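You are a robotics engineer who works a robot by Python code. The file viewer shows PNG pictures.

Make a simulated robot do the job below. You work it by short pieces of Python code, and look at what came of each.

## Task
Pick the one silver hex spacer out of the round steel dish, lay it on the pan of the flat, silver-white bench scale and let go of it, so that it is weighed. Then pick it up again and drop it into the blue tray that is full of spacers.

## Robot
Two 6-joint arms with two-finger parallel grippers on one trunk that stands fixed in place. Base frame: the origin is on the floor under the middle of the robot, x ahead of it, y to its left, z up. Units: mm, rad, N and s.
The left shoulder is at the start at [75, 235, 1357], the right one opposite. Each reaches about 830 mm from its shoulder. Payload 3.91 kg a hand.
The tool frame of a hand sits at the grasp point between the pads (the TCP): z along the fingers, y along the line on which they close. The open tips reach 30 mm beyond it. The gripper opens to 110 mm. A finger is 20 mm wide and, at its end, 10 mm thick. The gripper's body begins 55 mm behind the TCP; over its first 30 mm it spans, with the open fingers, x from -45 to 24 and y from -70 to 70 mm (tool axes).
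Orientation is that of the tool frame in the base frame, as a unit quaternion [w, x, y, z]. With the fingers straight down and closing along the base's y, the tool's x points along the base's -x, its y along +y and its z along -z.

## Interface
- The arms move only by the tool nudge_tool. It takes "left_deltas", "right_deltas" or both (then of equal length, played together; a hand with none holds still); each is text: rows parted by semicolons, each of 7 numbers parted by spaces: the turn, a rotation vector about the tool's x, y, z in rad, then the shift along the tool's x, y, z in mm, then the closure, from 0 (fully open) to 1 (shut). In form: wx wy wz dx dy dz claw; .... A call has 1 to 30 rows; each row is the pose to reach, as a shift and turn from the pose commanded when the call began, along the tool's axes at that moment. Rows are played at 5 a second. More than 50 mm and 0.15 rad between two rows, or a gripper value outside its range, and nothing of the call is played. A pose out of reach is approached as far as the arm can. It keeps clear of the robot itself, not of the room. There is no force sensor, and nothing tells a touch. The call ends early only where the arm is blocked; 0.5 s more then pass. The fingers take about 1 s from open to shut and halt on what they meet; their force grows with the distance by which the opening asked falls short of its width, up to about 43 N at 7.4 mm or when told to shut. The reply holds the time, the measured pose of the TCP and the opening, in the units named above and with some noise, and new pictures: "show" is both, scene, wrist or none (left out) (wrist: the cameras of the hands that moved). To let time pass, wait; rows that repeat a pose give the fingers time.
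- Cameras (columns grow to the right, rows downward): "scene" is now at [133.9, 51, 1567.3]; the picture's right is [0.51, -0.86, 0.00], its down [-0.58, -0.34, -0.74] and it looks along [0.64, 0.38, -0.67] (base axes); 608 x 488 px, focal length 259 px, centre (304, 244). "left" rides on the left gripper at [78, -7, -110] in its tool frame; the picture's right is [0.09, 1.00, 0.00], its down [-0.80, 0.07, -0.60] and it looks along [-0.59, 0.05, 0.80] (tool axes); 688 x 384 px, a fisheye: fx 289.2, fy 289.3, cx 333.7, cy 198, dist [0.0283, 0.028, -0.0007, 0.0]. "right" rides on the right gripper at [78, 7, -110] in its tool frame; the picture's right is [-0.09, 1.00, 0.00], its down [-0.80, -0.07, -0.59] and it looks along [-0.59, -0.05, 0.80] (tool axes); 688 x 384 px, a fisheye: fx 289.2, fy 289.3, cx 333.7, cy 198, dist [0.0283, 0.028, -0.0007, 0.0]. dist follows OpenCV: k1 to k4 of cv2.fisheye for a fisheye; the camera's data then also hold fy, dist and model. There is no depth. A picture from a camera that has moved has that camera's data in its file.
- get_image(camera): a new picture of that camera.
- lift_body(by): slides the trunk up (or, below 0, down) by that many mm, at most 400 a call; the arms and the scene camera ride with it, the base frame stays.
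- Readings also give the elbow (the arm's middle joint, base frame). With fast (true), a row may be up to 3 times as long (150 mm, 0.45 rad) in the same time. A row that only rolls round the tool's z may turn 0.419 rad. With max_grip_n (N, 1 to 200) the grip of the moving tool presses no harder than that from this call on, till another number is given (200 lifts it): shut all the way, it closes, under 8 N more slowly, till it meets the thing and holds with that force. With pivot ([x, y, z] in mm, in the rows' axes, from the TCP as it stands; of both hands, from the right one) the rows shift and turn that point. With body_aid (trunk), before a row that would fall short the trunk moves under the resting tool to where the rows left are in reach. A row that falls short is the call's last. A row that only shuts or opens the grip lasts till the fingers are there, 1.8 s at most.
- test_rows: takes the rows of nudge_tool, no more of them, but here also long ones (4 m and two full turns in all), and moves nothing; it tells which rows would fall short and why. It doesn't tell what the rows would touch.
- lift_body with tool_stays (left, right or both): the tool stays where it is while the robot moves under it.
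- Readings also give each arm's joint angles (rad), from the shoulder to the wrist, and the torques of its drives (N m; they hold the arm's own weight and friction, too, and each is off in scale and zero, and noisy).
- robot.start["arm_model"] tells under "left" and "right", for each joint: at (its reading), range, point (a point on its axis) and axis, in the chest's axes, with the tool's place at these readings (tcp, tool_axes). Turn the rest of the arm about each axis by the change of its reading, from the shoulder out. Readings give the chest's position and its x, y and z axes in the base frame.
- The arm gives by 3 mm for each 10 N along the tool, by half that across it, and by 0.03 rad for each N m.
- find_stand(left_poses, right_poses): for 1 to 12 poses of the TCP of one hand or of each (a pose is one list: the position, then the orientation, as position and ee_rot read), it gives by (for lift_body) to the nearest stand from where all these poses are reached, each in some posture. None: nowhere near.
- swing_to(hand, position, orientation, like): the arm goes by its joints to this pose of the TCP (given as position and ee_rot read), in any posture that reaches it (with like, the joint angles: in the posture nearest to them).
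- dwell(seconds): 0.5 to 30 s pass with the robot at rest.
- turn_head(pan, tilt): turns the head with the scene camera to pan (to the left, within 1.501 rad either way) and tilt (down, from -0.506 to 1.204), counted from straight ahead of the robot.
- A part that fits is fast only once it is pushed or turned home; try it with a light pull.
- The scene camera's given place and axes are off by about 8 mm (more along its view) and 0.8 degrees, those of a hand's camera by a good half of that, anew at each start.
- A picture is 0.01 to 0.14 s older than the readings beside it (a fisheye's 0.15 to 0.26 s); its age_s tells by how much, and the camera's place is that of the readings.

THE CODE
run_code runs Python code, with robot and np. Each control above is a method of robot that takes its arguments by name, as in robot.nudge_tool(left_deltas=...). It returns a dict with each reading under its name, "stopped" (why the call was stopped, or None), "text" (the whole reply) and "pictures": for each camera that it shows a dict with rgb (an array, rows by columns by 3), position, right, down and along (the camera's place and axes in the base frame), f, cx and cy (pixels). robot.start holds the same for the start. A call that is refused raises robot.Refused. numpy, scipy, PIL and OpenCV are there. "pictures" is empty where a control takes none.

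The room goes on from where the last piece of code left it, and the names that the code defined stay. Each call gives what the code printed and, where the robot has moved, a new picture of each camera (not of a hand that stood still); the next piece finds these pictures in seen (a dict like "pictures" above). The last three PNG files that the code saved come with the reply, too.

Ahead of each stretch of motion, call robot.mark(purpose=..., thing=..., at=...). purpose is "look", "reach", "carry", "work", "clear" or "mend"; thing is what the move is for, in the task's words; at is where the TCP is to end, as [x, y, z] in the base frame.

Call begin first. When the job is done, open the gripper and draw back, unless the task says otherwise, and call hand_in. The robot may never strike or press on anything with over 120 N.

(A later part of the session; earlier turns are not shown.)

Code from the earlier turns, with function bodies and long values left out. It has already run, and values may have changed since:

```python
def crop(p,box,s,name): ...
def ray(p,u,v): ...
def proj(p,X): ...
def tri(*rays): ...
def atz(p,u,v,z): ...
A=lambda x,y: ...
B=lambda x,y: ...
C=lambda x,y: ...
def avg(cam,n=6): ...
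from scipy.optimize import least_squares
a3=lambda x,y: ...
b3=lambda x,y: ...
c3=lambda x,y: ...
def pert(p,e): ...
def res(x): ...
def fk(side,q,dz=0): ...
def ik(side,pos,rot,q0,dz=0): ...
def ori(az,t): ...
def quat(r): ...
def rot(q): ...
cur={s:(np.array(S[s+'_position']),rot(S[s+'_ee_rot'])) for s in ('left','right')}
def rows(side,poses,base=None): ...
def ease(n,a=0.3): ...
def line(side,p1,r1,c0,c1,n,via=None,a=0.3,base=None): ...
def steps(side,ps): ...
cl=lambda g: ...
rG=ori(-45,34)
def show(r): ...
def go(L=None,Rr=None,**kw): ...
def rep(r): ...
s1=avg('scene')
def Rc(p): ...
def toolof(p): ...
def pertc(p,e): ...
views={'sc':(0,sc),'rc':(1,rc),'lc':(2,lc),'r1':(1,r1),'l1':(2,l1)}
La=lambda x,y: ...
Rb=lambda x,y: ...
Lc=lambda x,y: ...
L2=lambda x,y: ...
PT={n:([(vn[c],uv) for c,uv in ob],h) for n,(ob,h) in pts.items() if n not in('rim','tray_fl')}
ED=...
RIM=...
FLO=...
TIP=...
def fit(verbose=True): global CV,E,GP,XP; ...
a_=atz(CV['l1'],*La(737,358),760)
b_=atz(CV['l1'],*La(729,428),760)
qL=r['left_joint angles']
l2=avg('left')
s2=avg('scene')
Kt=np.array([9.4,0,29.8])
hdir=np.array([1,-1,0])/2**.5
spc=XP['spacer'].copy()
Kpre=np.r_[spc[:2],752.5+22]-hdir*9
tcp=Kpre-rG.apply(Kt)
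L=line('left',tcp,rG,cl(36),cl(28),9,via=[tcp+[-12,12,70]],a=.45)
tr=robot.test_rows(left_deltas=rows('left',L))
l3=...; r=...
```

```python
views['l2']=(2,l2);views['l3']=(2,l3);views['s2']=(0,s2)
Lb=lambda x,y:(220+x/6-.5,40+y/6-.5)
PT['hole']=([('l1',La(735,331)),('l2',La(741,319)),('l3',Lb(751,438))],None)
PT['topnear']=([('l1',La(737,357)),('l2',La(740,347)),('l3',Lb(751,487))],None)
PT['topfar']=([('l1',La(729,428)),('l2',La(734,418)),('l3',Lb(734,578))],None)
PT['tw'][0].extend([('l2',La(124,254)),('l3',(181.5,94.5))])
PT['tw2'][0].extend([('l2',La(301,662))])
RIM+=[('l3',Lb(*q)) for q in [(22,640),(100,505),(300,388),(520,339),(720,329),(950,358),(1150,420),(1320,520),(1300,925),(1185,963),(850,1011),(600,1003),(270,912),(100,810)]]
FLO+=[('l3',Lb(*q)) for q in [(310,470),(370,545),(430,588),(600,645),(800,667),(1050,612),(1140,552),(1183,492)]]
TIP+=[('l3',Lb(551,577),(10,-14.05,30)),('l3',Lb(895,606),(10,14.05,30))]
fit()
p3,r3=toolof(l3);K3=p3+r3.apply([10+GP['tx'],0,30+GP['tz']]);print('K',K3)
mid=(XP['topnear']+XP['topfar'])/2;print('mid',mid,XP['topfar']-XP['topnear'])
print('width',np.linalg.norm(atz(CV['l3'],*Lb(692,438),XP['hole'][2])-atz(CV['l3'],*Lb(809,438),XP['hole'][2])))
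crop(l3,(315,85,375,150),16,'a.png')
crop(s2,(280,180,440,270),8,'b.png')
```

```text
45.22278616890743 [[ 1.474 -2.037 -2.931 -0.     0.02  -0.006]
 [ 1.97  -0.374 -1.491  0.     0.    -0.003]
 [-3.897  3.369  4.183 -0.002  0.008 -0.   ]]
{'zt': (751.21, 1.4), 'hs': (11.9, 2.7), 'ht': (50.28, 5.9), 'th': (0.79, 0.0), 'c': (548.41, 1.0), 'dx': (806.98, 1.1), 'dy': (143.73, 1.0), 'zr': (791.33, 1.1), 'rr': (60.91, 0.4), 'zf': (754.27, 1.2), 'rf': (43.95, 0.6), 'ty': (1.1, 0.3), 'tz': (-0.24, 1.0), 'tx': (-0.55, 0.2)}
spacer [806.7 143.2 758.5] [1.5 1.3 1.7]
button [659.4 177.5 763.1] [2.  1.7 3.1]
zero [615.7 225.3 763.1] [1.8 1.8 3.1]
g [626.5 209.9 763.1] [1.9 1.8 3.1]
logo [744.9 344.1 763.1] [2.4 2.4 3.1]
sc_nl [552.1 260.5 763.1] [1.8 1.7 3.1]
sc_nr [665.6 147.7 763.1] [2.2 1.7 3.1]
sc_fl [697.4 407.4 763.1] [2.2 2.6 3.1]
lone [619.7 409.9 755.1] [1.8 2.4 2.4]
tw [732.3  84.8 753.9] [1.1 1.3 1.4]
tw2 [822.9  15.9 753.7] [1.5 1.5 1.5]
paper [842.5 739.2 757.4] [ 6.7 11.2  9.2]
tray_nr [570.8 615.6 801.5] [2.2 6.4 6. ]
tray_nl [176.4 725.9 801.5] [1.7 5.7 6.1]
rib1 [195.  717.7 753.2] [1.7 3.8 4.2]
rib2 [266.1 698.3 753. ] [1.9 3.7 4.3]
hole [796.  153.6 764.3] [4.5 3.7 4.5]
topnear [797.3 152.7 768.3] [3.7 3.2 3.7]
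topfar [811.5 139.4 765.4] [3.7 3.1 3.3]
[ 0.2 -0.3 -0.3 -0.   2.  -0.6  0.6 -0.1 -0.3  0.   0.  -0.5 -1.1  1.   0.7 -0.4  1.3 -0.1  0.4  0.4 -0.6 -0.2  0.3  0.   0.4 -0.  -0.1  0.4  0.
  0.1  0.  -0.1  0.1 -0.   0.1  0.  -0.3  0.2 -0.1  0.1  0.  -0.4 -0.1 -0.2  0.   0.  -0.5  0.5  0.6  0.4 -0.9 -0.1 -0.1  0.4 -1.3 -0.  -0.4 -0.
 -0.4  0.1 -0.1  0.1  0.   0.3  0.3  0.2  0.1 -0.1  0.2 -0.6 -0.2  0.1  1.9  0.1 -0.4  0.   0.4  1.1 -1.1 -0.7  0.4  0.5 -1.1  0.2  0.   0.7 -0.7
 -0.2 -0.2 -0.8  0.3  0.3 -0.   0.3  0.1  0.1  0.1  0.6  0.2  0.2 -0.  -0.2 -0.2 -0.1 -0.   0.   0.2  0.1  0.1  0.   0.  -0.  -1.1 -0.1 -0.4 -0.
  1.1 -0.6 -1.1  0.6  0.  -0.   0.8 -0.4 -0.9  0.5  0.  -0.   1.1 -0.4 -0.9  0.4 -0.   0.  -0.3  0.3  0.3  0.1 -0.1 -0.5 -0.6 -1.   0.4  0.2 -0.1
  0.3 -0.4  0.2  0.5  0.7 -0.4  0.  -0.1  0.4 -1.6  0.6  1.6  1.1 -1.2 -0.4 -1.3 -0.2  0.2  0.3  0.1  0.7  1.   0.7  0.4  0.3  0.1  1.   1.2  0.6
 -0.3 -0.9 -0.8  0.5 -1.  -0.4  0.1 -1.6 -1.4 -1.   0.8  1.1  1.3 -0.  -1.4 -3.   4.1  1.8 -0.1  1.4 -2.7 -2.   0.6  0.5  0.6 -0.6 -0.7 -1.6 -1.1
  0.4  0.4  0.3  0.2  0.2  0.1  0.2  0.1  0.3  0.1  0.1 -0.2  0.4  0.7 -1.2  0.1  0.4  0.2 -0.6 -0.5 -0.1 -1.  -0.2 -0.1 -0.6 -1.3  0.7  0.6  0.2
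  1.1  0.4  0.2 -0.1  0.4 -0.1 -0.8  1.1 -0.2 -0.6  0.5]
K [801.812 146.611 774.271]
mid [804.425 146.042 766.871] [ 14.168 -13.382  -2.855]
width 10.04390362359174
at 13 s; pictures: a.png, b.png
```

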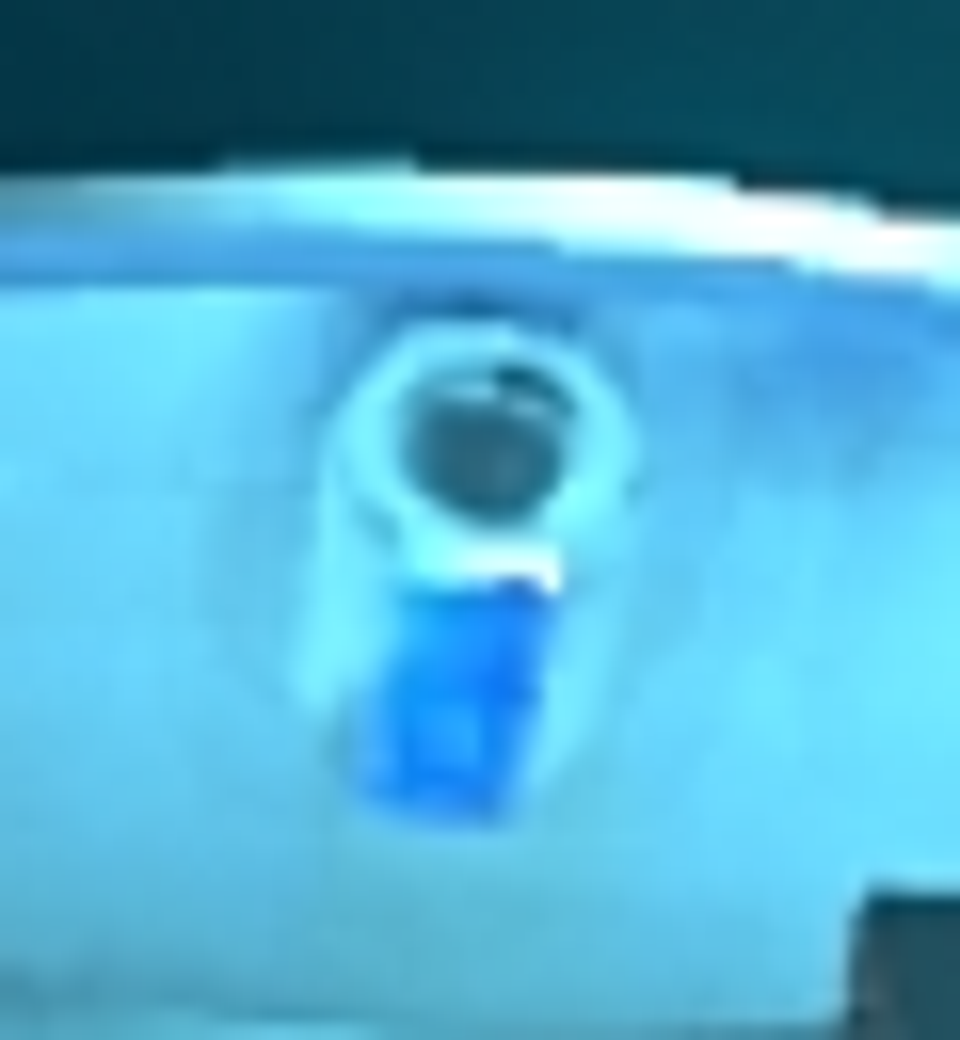

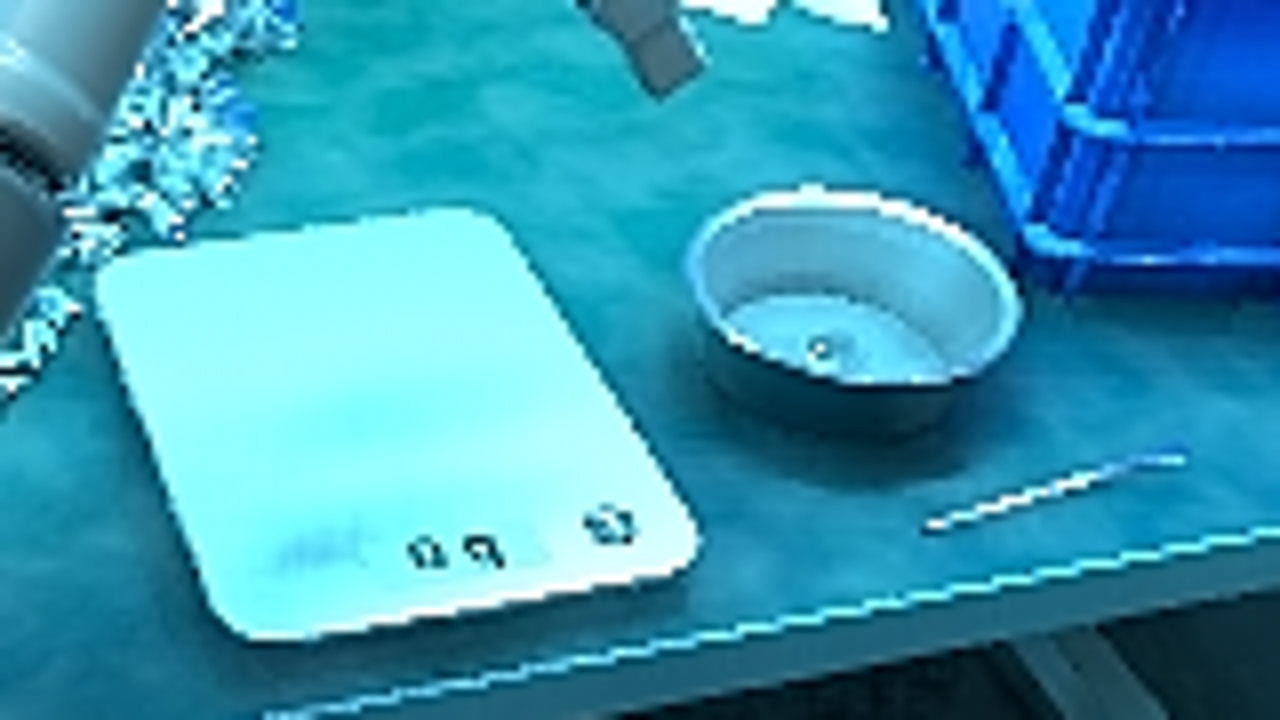

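```python
Sb=lambda x,y:(280+x/8-.5,180+y/8-.5)
PT['button'][0].append(('s2',Sb(610,526)));PT['zero'][0].append(('s2',Sb(427,552)));PT['g'][0].append(('s2',Sb(484,551)))
PT['tw'][0].append(('s2',Sb(922,528)));PT['tw2'][0].append(('s2',Sb(1187,459)))
PT['hole'][0].append(('s2',Sb(820,348)))
ED+=[('s2',Sb(270,718)),('s2',Sb(760,622)),('s2',Sb(1270,527))]
def fit2():
    global E,GP,XP,CV,VE
    names=list(PT);vk=list(views);n0=33+3*len(names)
    def res(x):
        cs={k:pertc(views[k][1],x[6*views[k][0]:6*views[k][0]+6]+x[n0+6*j:n0+6*j+6]) for j,k in enumerate(vk)}
        zt,hs,ht,th,c,dx,dy,zr,rr,zf,rf,ty,tz,tx,af=x[18:33];r=[]
        for i,(sp,sr) in enumerate([(6,.010),(3.5,.006),(3.5,.006)]):
            r+=list(x[6*i:6*i+3]/sp/[1,1,1.6])+list(x[6*i+3:6*i+6]/sr)
        r+=list((x[n0:].reshape(-1,6)/[.6,.6,.6,.002,.002,.002]).ravel())
        X_={}
        for j,n in enumerate(names):
            X=x[33+3*j:36+3*j];obs,h=PT[n];X_[n]=X
            for v,uv in obs: r+=list((proj(cs[v],X)-uv)/0.7)
            if h=='s': r.append((X[2]-zt-hs)/.5)
            elif h=='t': r.append((X[2]-zt-ht)/1)
            elif h: r.append((X[2]-zt-h[0])/h[1])
        r+=[(X_['hole'][2]-zf-af/2)/.2,(X_['topnear'][2]-zf-af)/.2,(X_['topfar'][2]-zf-af)/.2,(X_['spacer'][2]-zf-af/2)/1,(af-9.3)/.5]
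        r+=list(((X_['topnear']+X_['topfar'])/2-X_['spacer'])[:2]/.7)+list((X_['topnear']-X_['hole'])[:2]/.5)
        def hit(v,uv,z):
            o,d=ray(cs[v],*uv);k=(z-o[2])/d[2];return o+d*k,k/289
        for v,uv in ED:
            X,k=hit(v,uv,zt);r.append((X[0]*np.cos(th)+X[1]*np.sin(th)-c)/(1.2*k))
        for lst,z,rad in ((RIM,zr,rr),(FLO,zf,rf)):
            for v,uv in lst:
                X,k=hit(v,uv,z);a=np.arctan2(X[1]-dy,X[0]-dx);cc=np.array([dx,dy,z])
                p0=proj(cs[v],cc+rad*np.array([np.cos(a),np.sin(a),0]));p1=proj(cs[v],cc+rad*np.array([np.cos(a+.01),np.sin(a+.01),0]))
                t=(p1-p0)/np.linalg.norm(p1-p0);e=uv-p0;r.append((t[0]*e[1]-t[1]*e[0])/(1.5 if v=='l3' else .8))
        for v,uv,t in TIP:
            p,rt=toolof(views[v][1]);t=np.array(t,float)+[np.sign(t[0])*tx,np.sign(t[1])*ty,tz]
            r+=list((proj(pertc(views[v][1],x[12:18]),p+rt.apply(t))-uv)/0.7)
        r+=[(hs-18)/8,ty/1,tz/.5,tx/1,(zf-zt-2)/2]
        return np.array(r)
    x0=np.r_[E.ravel(),[GP[k] for k in 'zt hs ht th c dx dy zr rr zf rf ty tz tx'.split()],9.3,np.concatenate([XP[n] if n in XP else atz(views[PT[n][0][0][0]][1],*PT[n][0][0][1],760) for n in names]),np.zeros(6*len(vk))]
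    o=least_squares(res,x0,loss='soft_l1',x_scale='jac',max_nfev=25);x=o.x
    sd=np.sqrt(np.diag(np.linalg.inv(o.jac.T@o.jac)))
    E=x[:18].reshape(3,6);GP=dict(zip('zt hs ht th c dx dy zr rr zf rf ty tz tx af'.split(),x[18:33]));XP={n:x[33+3*j:36+3*j] for j,n in enumerate(names)}
    VE=dict(zip(vk,x[n0:].reshape(-1,6)));CV={k:pertc(p,E[i]+VE[k]) for k,(i,p) in views.items()}
    print(o.cost,E);print({k:(round(float(v),2),round(float(s),1)) for (k,v),s in zip(GP.items(),sd[18:33])})
    for j,n in enumerate(names): print(n,XP[n].round(1),sd[33+3*j:36+3*j].round(1))
    print(VE)
fit2()
def Kof(v):
    p=views[v][1];pp,rt=toolof(p);c0=pertc(p,E[2]);K=pp+rt.apply([10+GP['tx'],0,30+GP['tz']])
    return CV[v]['position']+Rc(CV[v])@Rc(c0).T@(K-c0['position'])
print('K',Kof('l3'))
```

```text
31.21251915687452 [[ 3.144  0.511 -1.192  0.001  0.021 -0.006]
 [ 0.922 -0.672 -0.75   0.001 -0.002 -0.001]
 [-2.643  3.354  4.68  -0.002  0.    -0.001]]
{'zt': (749.7, 1.6), 'hs': (14.55, 2.3), 'ht': (51.63, 5.6), 'th': (0.79, 0.0), 'c': (548.03, 1.3), 'dx': (807.75, 1.3), 'dy': (142.27, 1.2), 'zr': (789.57, 1.3), 'rr': (61.19, 0.4), 'zf': (752.48, 1.5), 'rf': (44.13, 0.5), 'ty': (1.03, 0.3), 'tz': (-0.06, 0.5), 'tx': (-0.58, 0.2), 'af': (9.53, 0.5)}
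spacer [808.  142.  756.8] [1.5 1.3 1.6]
button [659.4 175.8 764.3] [2.  1.6 2.7]
zero [615.9 223.7 764.3] [1.8 1.7 2.7]
g [626.6 208.1 764.3] [1.9 1.7 2.7]
logo [745.  341.5 764.3] [2.4 2.2 2.7]
sc_nl [552.3 258.3 764.2] [1.7 1.6 2.6]
sc_nr [665.4 146.1 764.2] [2.1 1.7 2.7]
sc_fl [697.8 404.7 764.3] [2.3 2.4 2.7]
lone [621.  409.  753.7] [2.  2.4 2.5]
tw [731.9  83.4 752.5] [1.1 1.4 1.4]
tw2 [823.   13.8 752.5] [1.5 1.7 1.6]
paper [844.9 737.9 756.3] [ 6.7 10.4  8.7]
tray_nr [572.5 613.8 801.3] [2.5 6.  5.6]
tray_nl [178.3 722.5 801.3] [2.1 5.7 5.8]
rib1 [196.8 715.2 751.8] [2.1 4.1 4.3]
rib2 [267.6 695.8 751.5] [2.2 4.  4.3]
hole [802.  147.8 757.2] [1.4 1.3 1.5]
topnear [802.3 147.7 762.1] [1.4 1.3 1.5]
topfar [814.1 136.2 762. ] [1.5 1.4 1.5]
{'sc': array([-0.03 , -0.071,  0.004,  0.001,  0.   ,  0.   ]), 'rc': array([ 0.039,  0.114, -0.015, -0.001,  0.   ,  0.001]), 'lc': array([-0.057,  0.092, -0.035, -0.001, -0.   , -0.001]), 'r1': array([-0.012, -0.135,  0.007,  0.001, -0.   , -0.001]), 'l1': array([ 0.476,  0.071, -0.017,  0.   ,  0.002,  0.001]), 'l2': array([-0.027,  0.244,  0.205, -0.001, -0.   ,  0.   ]), 'l3': array([-0.45 , -0.479, -0.273,  0.002, -0.001, -0.001]), 's2': array([ 0.058,  0.076, -0.009, -0.001,  0.   , -0.   ])}
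K [801.069 146.384 773.606]
at 13 s; pictures: none, as the robot has not moved
```

```python
d=np.array([5.9,-3.4,-20.2]);tcp=cur['left'][0]+d
L=line('left',tcp,rG,cl(28),cl(24),5,via=[tcp+[0,0,10]],a=.45)
tr=robot.test_rows(left_deltas=rows('left',L));print(tr['text'])
if 'short' not in tr['text']:
    robot.mark(purpose='reach',thing='silver hex spacer in the round steel dish',at=[float(v) for v in tcp])
    r=go(L);l4=avg('left');print(toolof(l4)[0]-toolof(l3)[0],(toolof(l4)[1]*rG.inv()).as_rotvec())
    crop(l4,(280,90,400,190),10,'a.png')
    views['l4']=(2,l4);CV['l4']=pertc(l4,E[2]+VE['l3']);print(Kof('l4'),[proj(CV['l4'],XP[k]) for k in('hole','topnear','topfar')])
```

```text
every row is in reach
t 14.0 stopped None L [801.0, 149.4, 784.8] err [ 1.6 -1.4  0.5] [ 0.001 -0.002  0.001] gap 24.0 q [1.21, 0.201, 0.0, 0.482, 0.632, -1.225, -0.763] tau [20.98, 5.89, 0.53, 5.16, 0.07, 0.18, -0.12] elb [429.1, 241.3, 936.4] chest [6.2, -0.8, 1028.0] R [646.4, -260.3, 724.5]
[  5.748  -3.622 -19.245] [ 0.001 -0.002  0.003]
[806.972 142.881 754.364] [array([341.335, 135.499]), array([341.234, 144.163]), array([338.566, 159.361])]
at 14 s; pictures: scene, left, a.png
```

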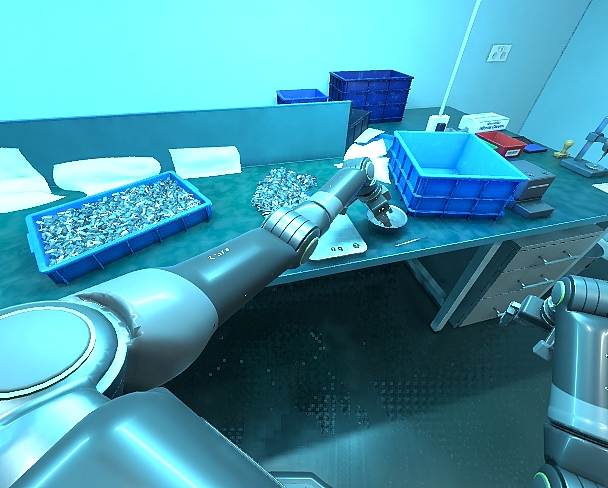

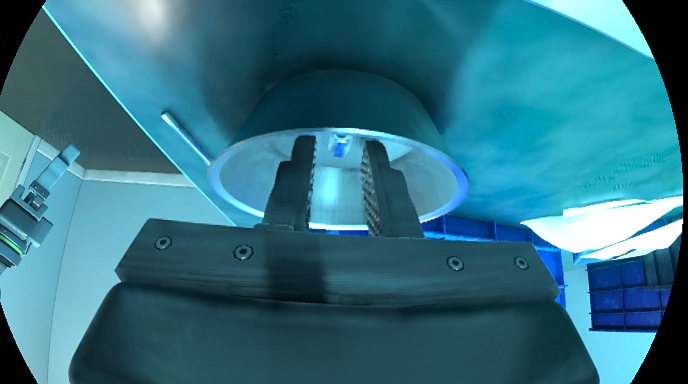

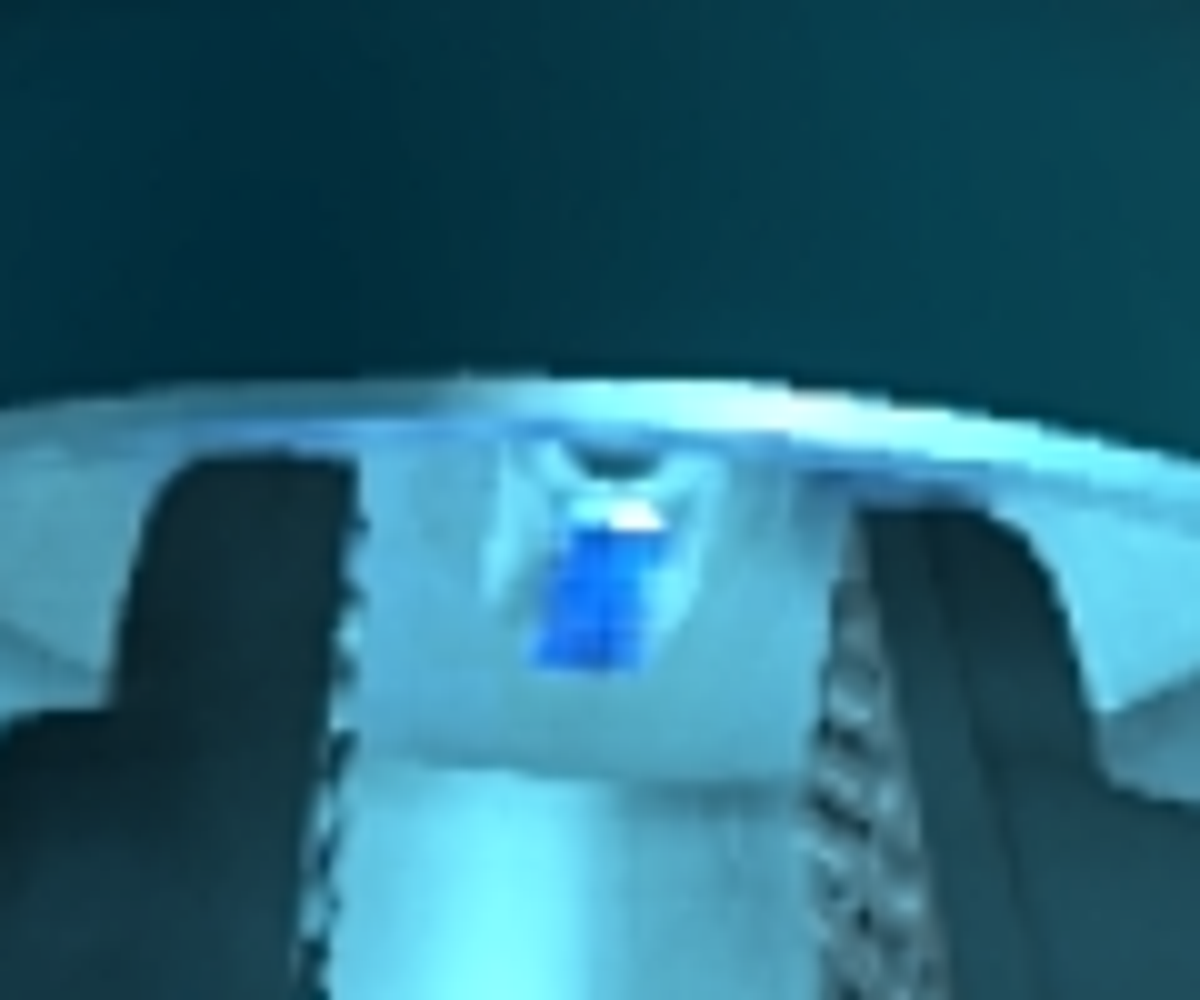

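```python
Ld=lambda x,y:(280+x/10-.5,90+y/10-.5)
PT['topnear'][0].append(('l4',Ld(614,523)));PT['topfar'][0].append(('l4',Ld(587,670)))
PT['tw'][0].append(('l4',(164,114)))
RIM+=[('l4',Ld(*q)) for q in [(10,408),(300,380),(620,378),(900,408),(1190,458)]]+[('l4',(207.2,176)),('l4',(469,184))]
FLO+=[('l4',Ld(*q)) for q in [(400,762),(600,778),(780,782),(1180,680),(50,645)]]
TIP+=[('l4',Ld(358,460),(10,-12,30)),('l4',Ld(858,506),(10,12,30))]
fit2();print('K',Kof('l4'))
```

```text
34.40583930043711 [[ 3.603  0.673 -1.948  0.     0.02  -0.006]
 [ 0.535 -0.838 -0.478  0.001 -0.002 -0.002]
 [-2.696  3.55   4.499 -0.001  0.    -0.001]]
{'zt': (748.67, 1.4), 'hs': (14.72, 2.3), 'ht': (51.48, 5.6), 'th': (0.79, 0.0), 'c': (547.93, 1.3), 'dx': (808.35, 1.1), 'dy': (141.9, 1.0), 'zr': (788.53, 1.0), 'rr': (61.37, 0.4), 'zf': (750.96, 1.2), 'rf': (44.4, 0.5), 'ty': (1.1, 0.2), 'tz': (-0.06, 0.5), 'tx': (-0.56, 0.2), 'af': (9.94, 0.6)}
spacer [808.8 141.5 755.5] [1.3 1.1 1.4]
button [659.7 175.4 763.4] [1.9 1.5 2.5]
zero [616.  223.3 763.4] [1.8 1.6 2.5]
g [626.8 207.8 763.4] [1.8 1.5 2.5]
logo [745.3 341.3 763.4] [2.3 2.1 2.5]
sc_nl [552.4 258.  763.3] [1.6 1.5 2.5]
sc_nr [665.7 145.6 763.4] [2.  1.6 2.5]
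sc_fl [698.1 404.5 763.4] [2.2 2.3 2.5]
lone [621.3 409.  752.7] [1.9 2.3 2.3]
tw [732.2  82.9 751.6] [0.9 1.2 1.2]
tw2 [823.5  13.1 751.5] [1.4 1.5 1.4]
paper [845.7 738.6 754.9] [ 6.7 10.4  8.7]
tray_nr [572.8 614.2 800.2] [2.5 6.  5.6]
tray_nl [177.8 723.5 800.2] [2.  5.6 5.7]
rib1 [196.4 716.  750.8] [2.  4.  4.2]
rib2 [267.4 696.5 750.5] [2.1 3.9 4.2]
hole [802.9 147.3 755.9] [1.2 1.1 1.2]
topnear [803.1 147.2 761. ] [1.2 1.1 1.2]
topfar [814.9 135.7 760.9] [1.4 1.2 1.3]
{'sc': array([-0.021, -0.091, -0.001,  0.001,  0.   ,  0.   ]), 'rc': array([ 0.068,  0.121, -0.04 , -0.001,  0.   ,  0.001]), 'lc': array([-0.079,  0.069, -0.02 , -0.001, -0.   , -0.001]), 'r1': array([-0.052, -0.146,  0.034,  0.001, -0.001, -0.001]), 'l1': array([ 0.557, -0.014,  0.025,  0.001,  0.003,  0.001]), 'l2': array([ 0.051,  0.236,  0.213, -0.001,  0.   ,  0.   ]), 'l3': array([-0.292, -0.985,  0.02 ,  0.002, -0.001, -0.001]), 's2': array([ 0.052,  0.098, -0.006, -0.001,  0.   , -0.   ]), 'l4': array([-0.177,  0.27 , -0.416, -0.   , -0.001,  0.   ])}
K [807.438 143.026 755.357]
at 14 s; pictures: none, as the robot has not moved
```

```python
p0=cur['left'][0];d=np.array([.4,-.4,-3.2])
L=[(p0+d*.6,rG,cl(24)),(p0+d,rG,cl(24)),(p0+d,rG,1.0)]
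robot.mark(purpose='reach',thing='silver hex spacer in the round steel dish',at=[float(v) for v in p0+d])
r=go(L,max_grip_n=18);l5=avg('left');print(toolof(l5)[0]-toolof(l4)[0],(toolof(l5)[1]*rG.inv()).as_rotvec())
crop(l5,(280,90,400,190),10,'a.png')
```

```text
t 15.8 stopped None L [801.8, 150.0, 784.7] err [ 2.  -0.4  3.6] [-0.005 -0.006  0.002] gap 10.5 q [1.211, 0.202, 0.0, 0.473, 0.639, -1.215, -0.768] tau [18.1, 5.15, 0.13, 4.26, -0.11, -0.09, -0.11] elb [430.6, 241.5, 934.6] chest [5.7, -0.9, 1028.0] R [646.3, -259.6, 724.6]
[ 0.802 -0.2   -1.531] [-0.006 -0.007  0.005]
at 16 s; pictures: scene, left, a.png
```

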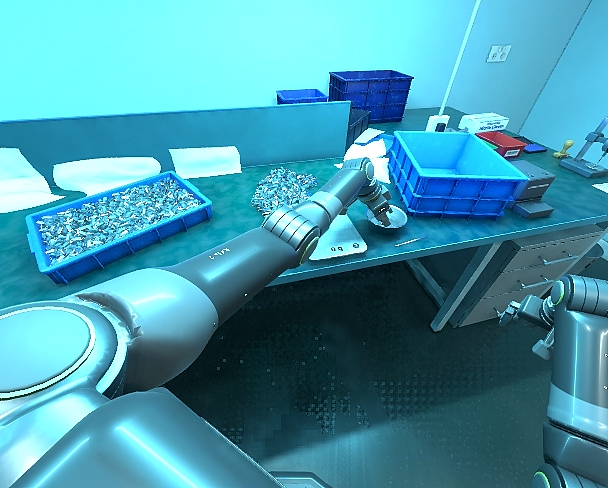

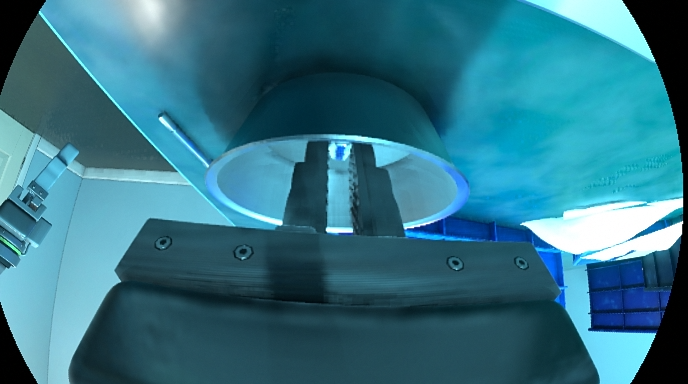

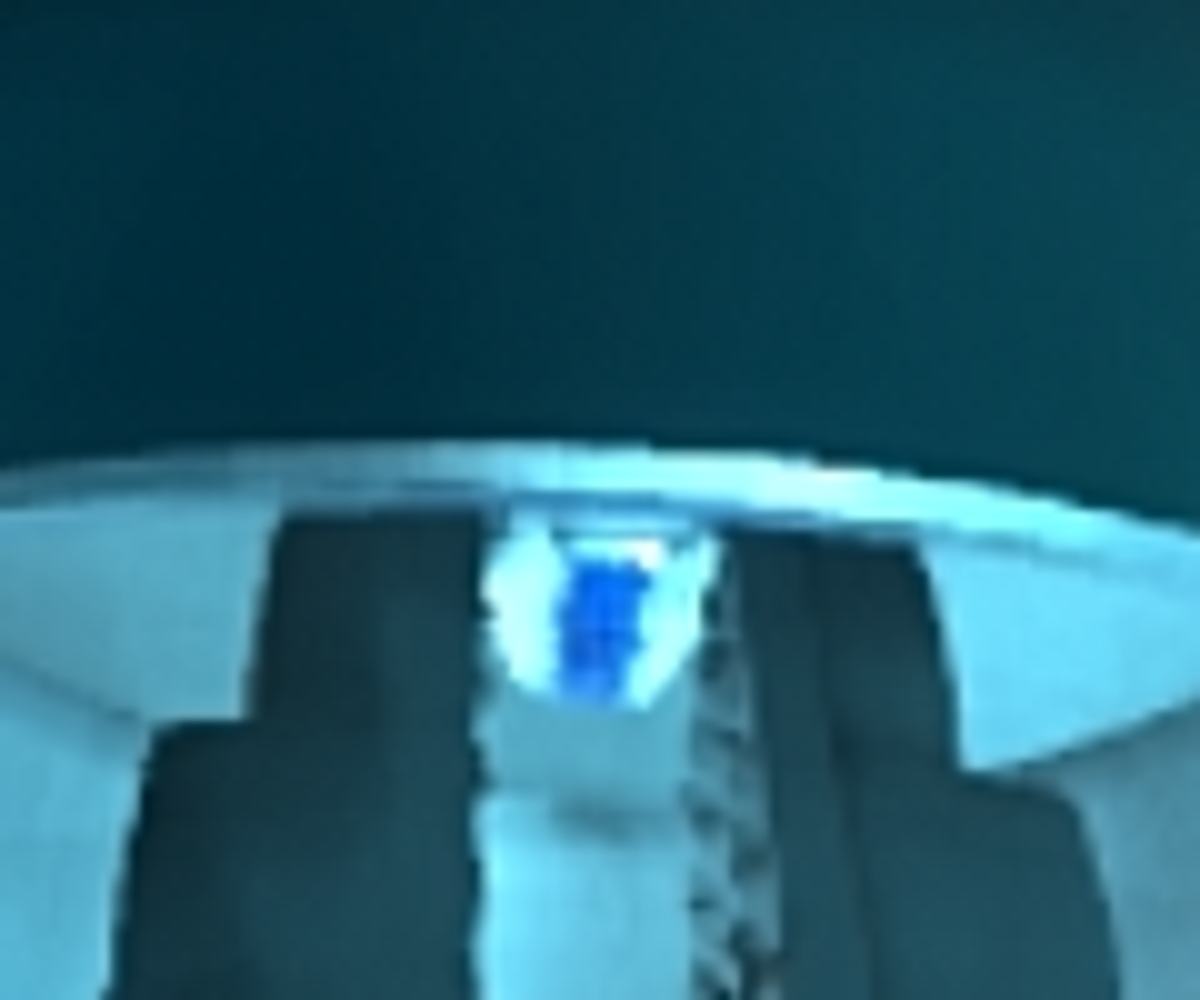

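```python
rS=ori(-62,34);Ks=np.array([690,283,764.+16]);p1=Ks-rS.apply(Kt);p0=cur['left'][0]
L=line('left',p1,rS,1,1,14,via=[p0+[-4,4,125],p1+[10,-10,70]],a=.35)
q=r['left_joint angles'];ok=True
for p,rr,c in L:
    K=p+rr.apply(Kt);q,e=ik('left',p-[3,2,0],rr,q,-330)
    print(K.round(),round(np.hypot(K[0]-808,K[1]-142)),fk('left',q,-330)[2][3].round(),round(e,1))
    if 35<np.hypot(K[0]-808,K[1]-142)<85 and K[2]<808: ok=False
tr=robot.test_rows(left_deltas=rows('left',L));print(tr['text'],steps('left',L),ok)
if ok and 'short' not in tr['text']:
    robot.mark(purpose='carry',thing='silver hex spacer to the pan of the bench scale',at=[float(v) for v in p1])
    r=go(L);l6=avg('left');s6=avg('scene');print(toolof(l6)[0],(toolof(l6)[1]*rS.inv()).as_rotvec())
    crop(l6,(280,90,400,190),10,'a.png');crop(s6,(270,170,430,280),8,'b.png');crop(l6,(0,0,688,260),2,'c.png')
```

```text
[806. 144. 753.] 3 [432. 239. 938.] 0.0
[805. 145. 761.] 4 [432. 240. 939.] 0.0
[803. 147. 777.] 7 [432. 244. 941.] 0.0
[798. 153. 798.] 15 [432. 252. 940.] 0.0
[787. 166. 818.] 32 [429. 265. 934.] 0.0
[773. 184. 832.] 54 [424. 282. 925.] 0.0
[757. 204. 838.] 80 [417. 301. 915.] 0.0
[740. 224. 838.] 107 [407. 320. 903.] 0.0
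[723. 244. 831.] 133 [396. 339. 892.] 0.0
[708. 262. 819.] 156 [384. 355. 880.] 0.0
[698. 275. 804.] 172 [374. 366. 870.] 0.0
[692. 281. 790.] 181 [367. 371. 863.] 0.0
[690. 283. 782.] 183 [364. 371. 859.] 0.0
[690. 283. 780.] 184 [364. 372. 858.] 0.0
every row is in reach (np.float64(26.596075522449496), 0.030737499873174905) True
t 19.7 stopped None L [687.2, 291.1, 809.5] err [ 1.4  0.3 -0.5] [-0.006  0.005  0.001] gap 10.5 q [0.867, 0.52, 0.0, 1.124, 0.993, -1.696, -0.935] tau [18.77, 8.44, 0.29, 5.14, 0.26, 0.3, -0.12] elb [365.2, 373.4, 860.4] chest [6.1, -0.0, 1027.9] R [645.4, -258.5, 725.9]
[686.594 291.248 809.582] [-0.004  0.004  0.002]
at 20 s; pictures: scene, left, a.png, b.png, c.png
```

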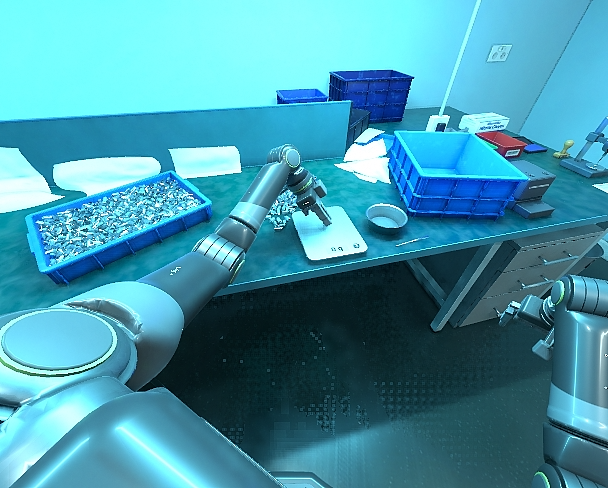

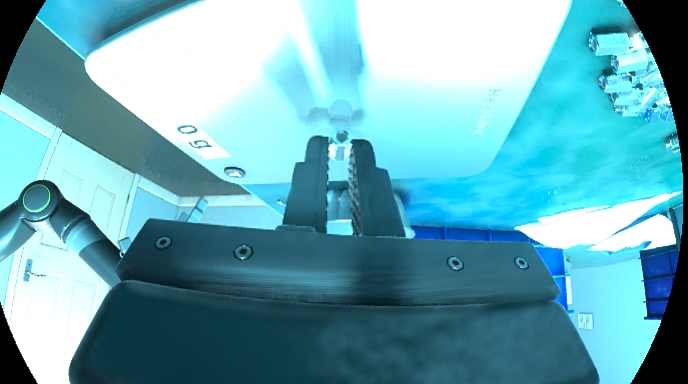

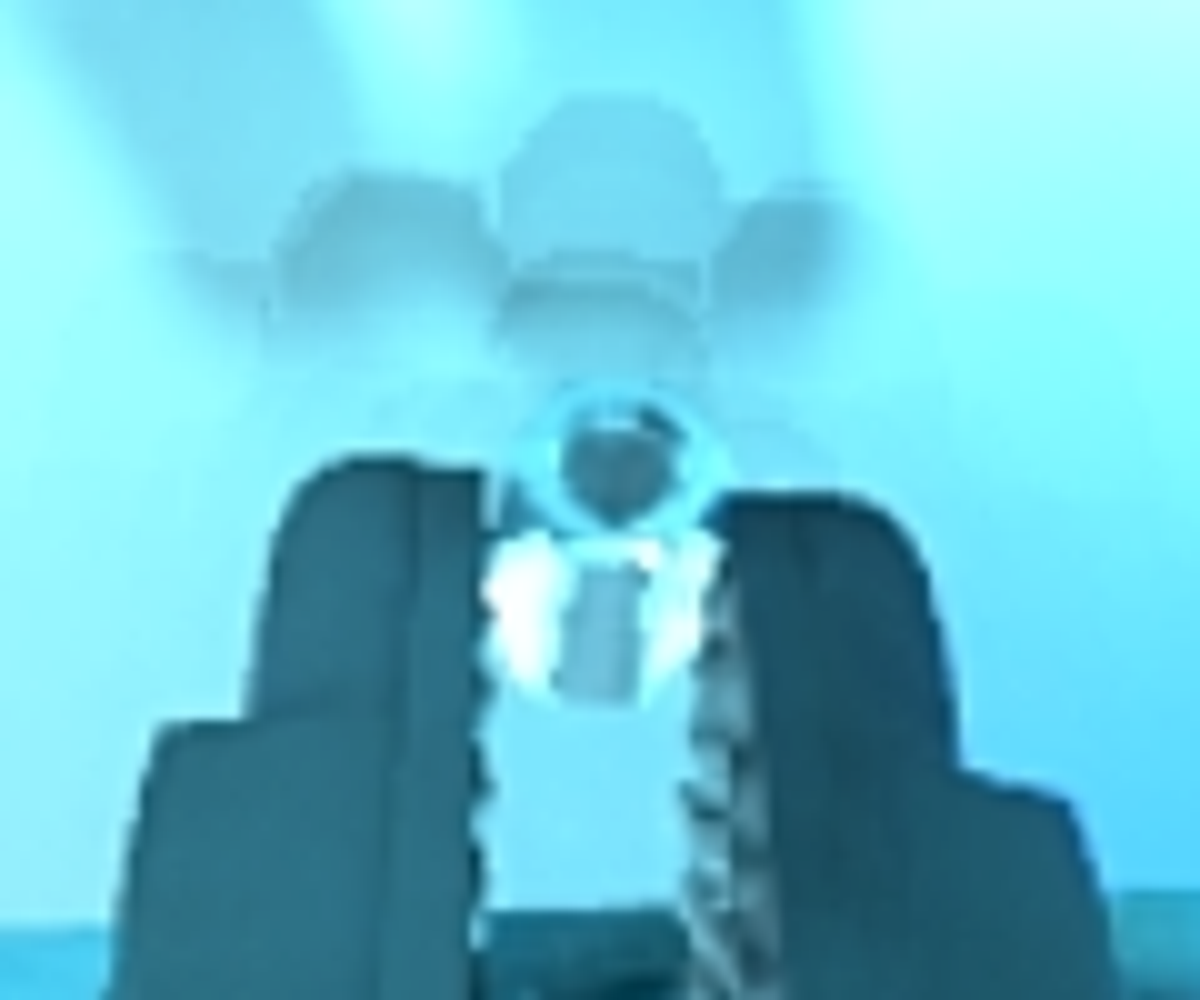

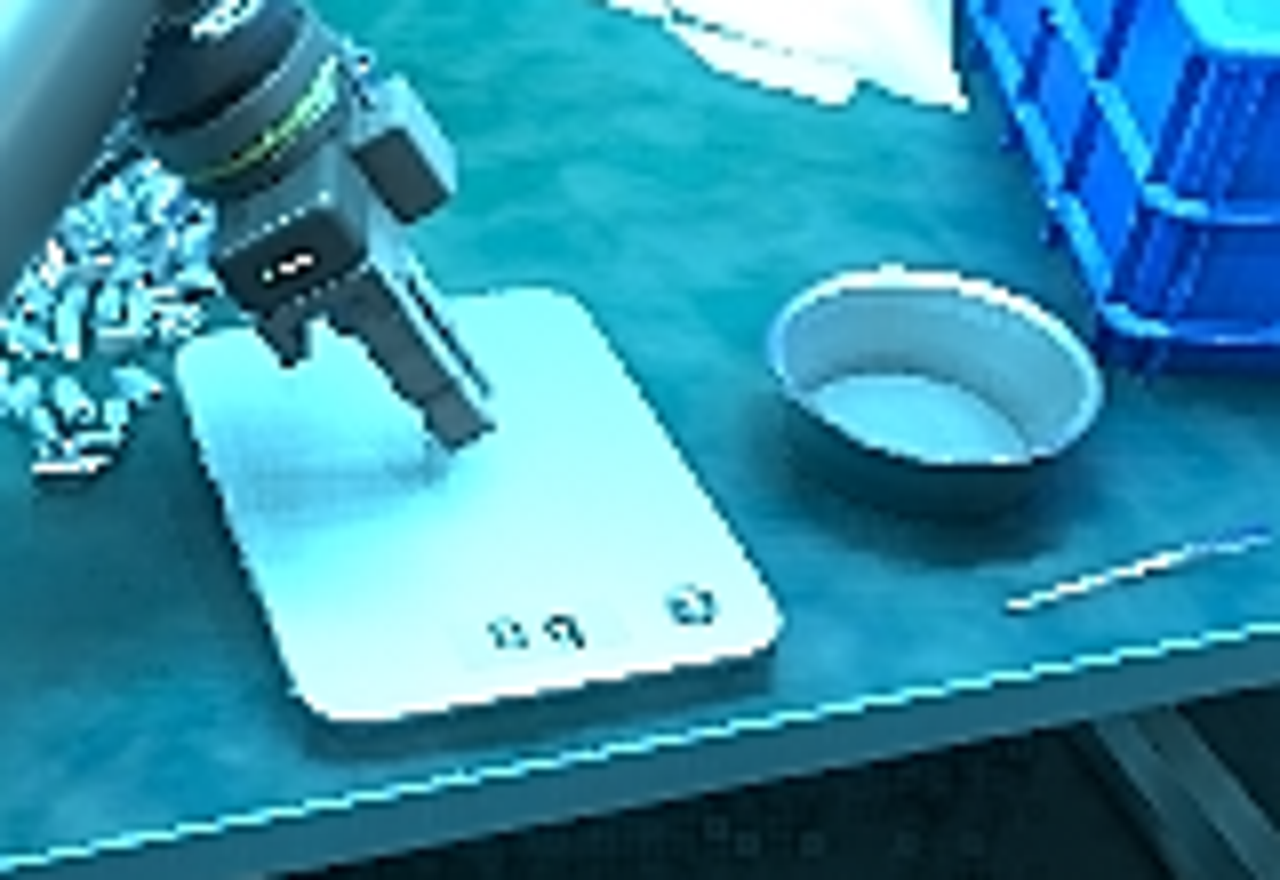

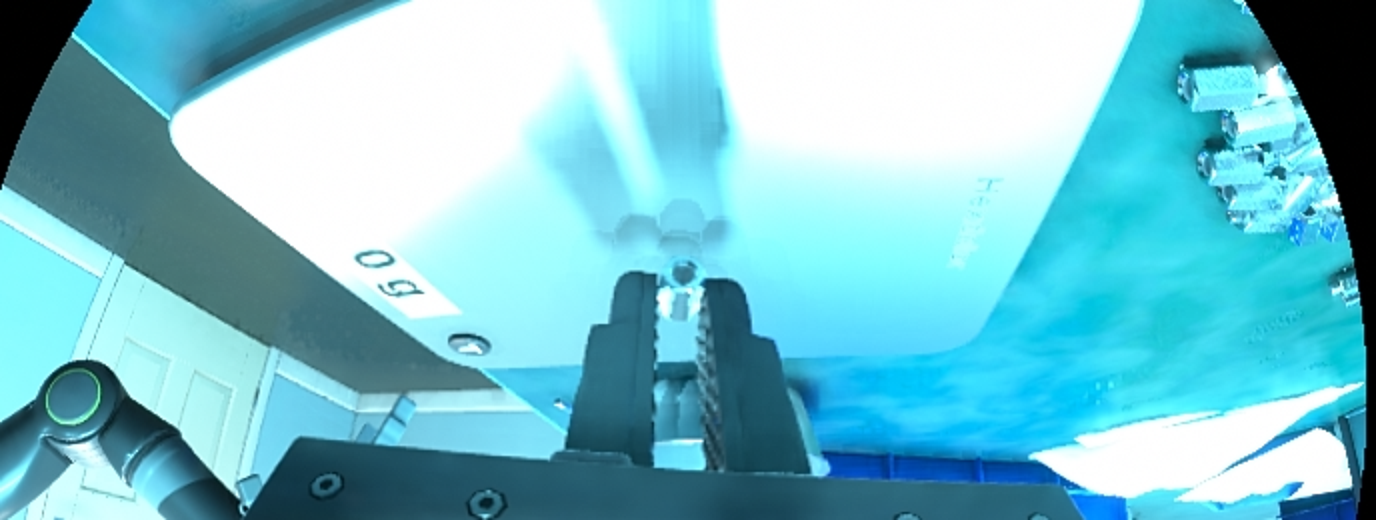

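```python
views['l6']=(2,l6)
PT['zero'][0].append(('l6',L2(373,259)));PT['g'][0].append(('l6',L2(398,290)));PT['button'][0].append(('l6',L2(468,344)));PT['logo'][0].append(('l6',L2(975,223)))
ED+=[('l6',L2(75,37)),('l6',L2(165,117)),('l6',L2(485,372)),('l6',L2(565,428))]
fit2();print('K',Kof('l6'))
for k in ('zero','g','button'): print(k,tri(*[ray(CV[v],*uv) for v,uv in PT[k][0]]))
```

```text
40.35739724048598 [[ 4.884 -0.252  0.24   0.     0.02  -0.005]
 [ 0.663 -0.944 -1.786  0.    -0.003 -0.001]
 [-2.32   3.115  4.329 -0.003 -0.002  0.   ]]
{'zt': (748.68, 1.0), 'hs': (19.64, 0.7), 'ht': (55.12, 5.4), 'th': (0.79, 0.0), 'c': (548.5, 1.2), 'dx': (808.25, 1.0), 'dy': (142.08, 1.0), 'zr': (788.7, 1.0), 'rr': (61.39, 0.4), 'zf': (751.42, 1.1), 'rf': (44.32, 0.5), 'ty': (1.11, 0.2), 'tz': (-0.06, 0.5), 'tx': (-0.54, 0.2), 'af': (9.87, 0.6)}
spacer [808.6 141.8 755.9] [1.2 1.1 1.3]
button [658.  174.4 768.4] [1.  1.4 1.1]
zero [614.  222.1 768.3] [0.9 1.3 1.1]
g [624.7 206.2 768.5] [0.9 1.4 1.1]
logo [743.3 339.9 768.3] [1.4 1.  1.1]
sc_nl [551.3 256.9 768.2] [1.4 1.6 1.2]
sc_nr [663.9 145.1 768.3] [1.7 1.5 1.2]
sc_fl [696.  401.8 768.3] [1.8 1.9 1.2]
lone [620.9 409.2 753. ] [1.8 2.3 2.2]
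tw [732.1  83.2 751.9] [0.9 1.2 1.1]
tw2 [823.3  13.2 751.9] [1.3 1.4 1.4]
paper [842.9 734.2 759.2] [ 6.4 10.2  8.6]
tray_nr [571.8 610.9 803.8] [2.3 5.8 5.4]
tray_nl [179.7 719.6 803.8] [1.9 5.4 5.5]
rib1 [198.2 715.3 750.8] [2.  3.9 4.1]
rib2 [269.1 695.8 750.5] [2.1 3.8 4.1]
hole [802.7 147.5 756.3] [1.1 1.1 1.1]
topnear [803.  147.4 761.4] [1.2 1.1 1.2]
topfar [814.7 135.9 761.3] [1.3 1.2 1.2]
{'sc': array([-0.034, -0.039,  0.009,  0.   , -0.   , -0.   ]), 'rc': array([ 0.093,  0.084, -0.128, -0.   ,  0.001,  0.001]), 'lc': array([-0.124,  0.171, -0.098, -0.001, -0.001, -0.001]), 'r1': array([-0.073, -0.112,  0.108,  0.   , -0.001, -0.001]), 'l1': array([ 0.534, -0.144,  0.011,  0.001,  0.004,  0.001]), 'l2': array([ 0.174,  0.117,  0.174, -0.001,  0.001,  0.   ]), 'l3': array([-0.264, -0.813,  0.034,  0.002, -0.001, -0.001]), 's2': array([ 0.073,  0.037, -0.008, -0.   ,  0.   , -0.   ]), 'l4': array([-0.152,  0.532, -0.453, -0.   , -0.   ,  0.   ]), 'l6': array([-0.125, -0.111,  0.082, -0.001, -0.001,  0.   ])}
K [690.491 283.047 779.475]
zero (array([614.2, 222. , 768.1]), [0.3, 0.5, 0.4, 0.3])
g (array([624.7, 206.3, 768.5]), [0.5, 0.6, 0.8, 0.3])
button (array([657.8, 174.6, 768.4]), [0.3, 0.2, 0.4, 0.3])
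at 20 s; pictures: none, as the robot has not moved
```

```python
p1=cur['left'][0]+[0,0,-9.7]
L=line('left',p1,rS,1,1,4,a=.5)
robot.mark(purpose='carry',thing='silver hex spacer to the pan of the bench scale',at=[float(v) for v in p1])
r=go(L);l7=avg('left');print(toolof(l7)[0]-toolof(l6)[0],(toolof(l7)[1]*rS.inv()).as_rotvec())
crop(l7,(280,90,400,190),10,'a.png');crop(l7,(130,70,410,220),5,'c.png')
```

```text
t 21.0 stopped None L [685.4, 291.4, 799.8] err [-0.4  0.6 -0.5] [-0.006  0.005  0.001] gap 10.5 q [0.852, 0.511, 0.0, 1.121, 0.986, -1.681, -0.946] tau [18.11, 8.22, 0.21, 4.61, 0.28, 0.32, -0.11] elb [360.4, 372.9, 857.0] chest [6.1, -0.0, 1027.9] R [645.4, -258.6, 726.0]
[ -0.609  -1.898 -10.987] [-0.006  0.004  0.002]
at 21 s; pictures: scene, left, a.png, c.png
```

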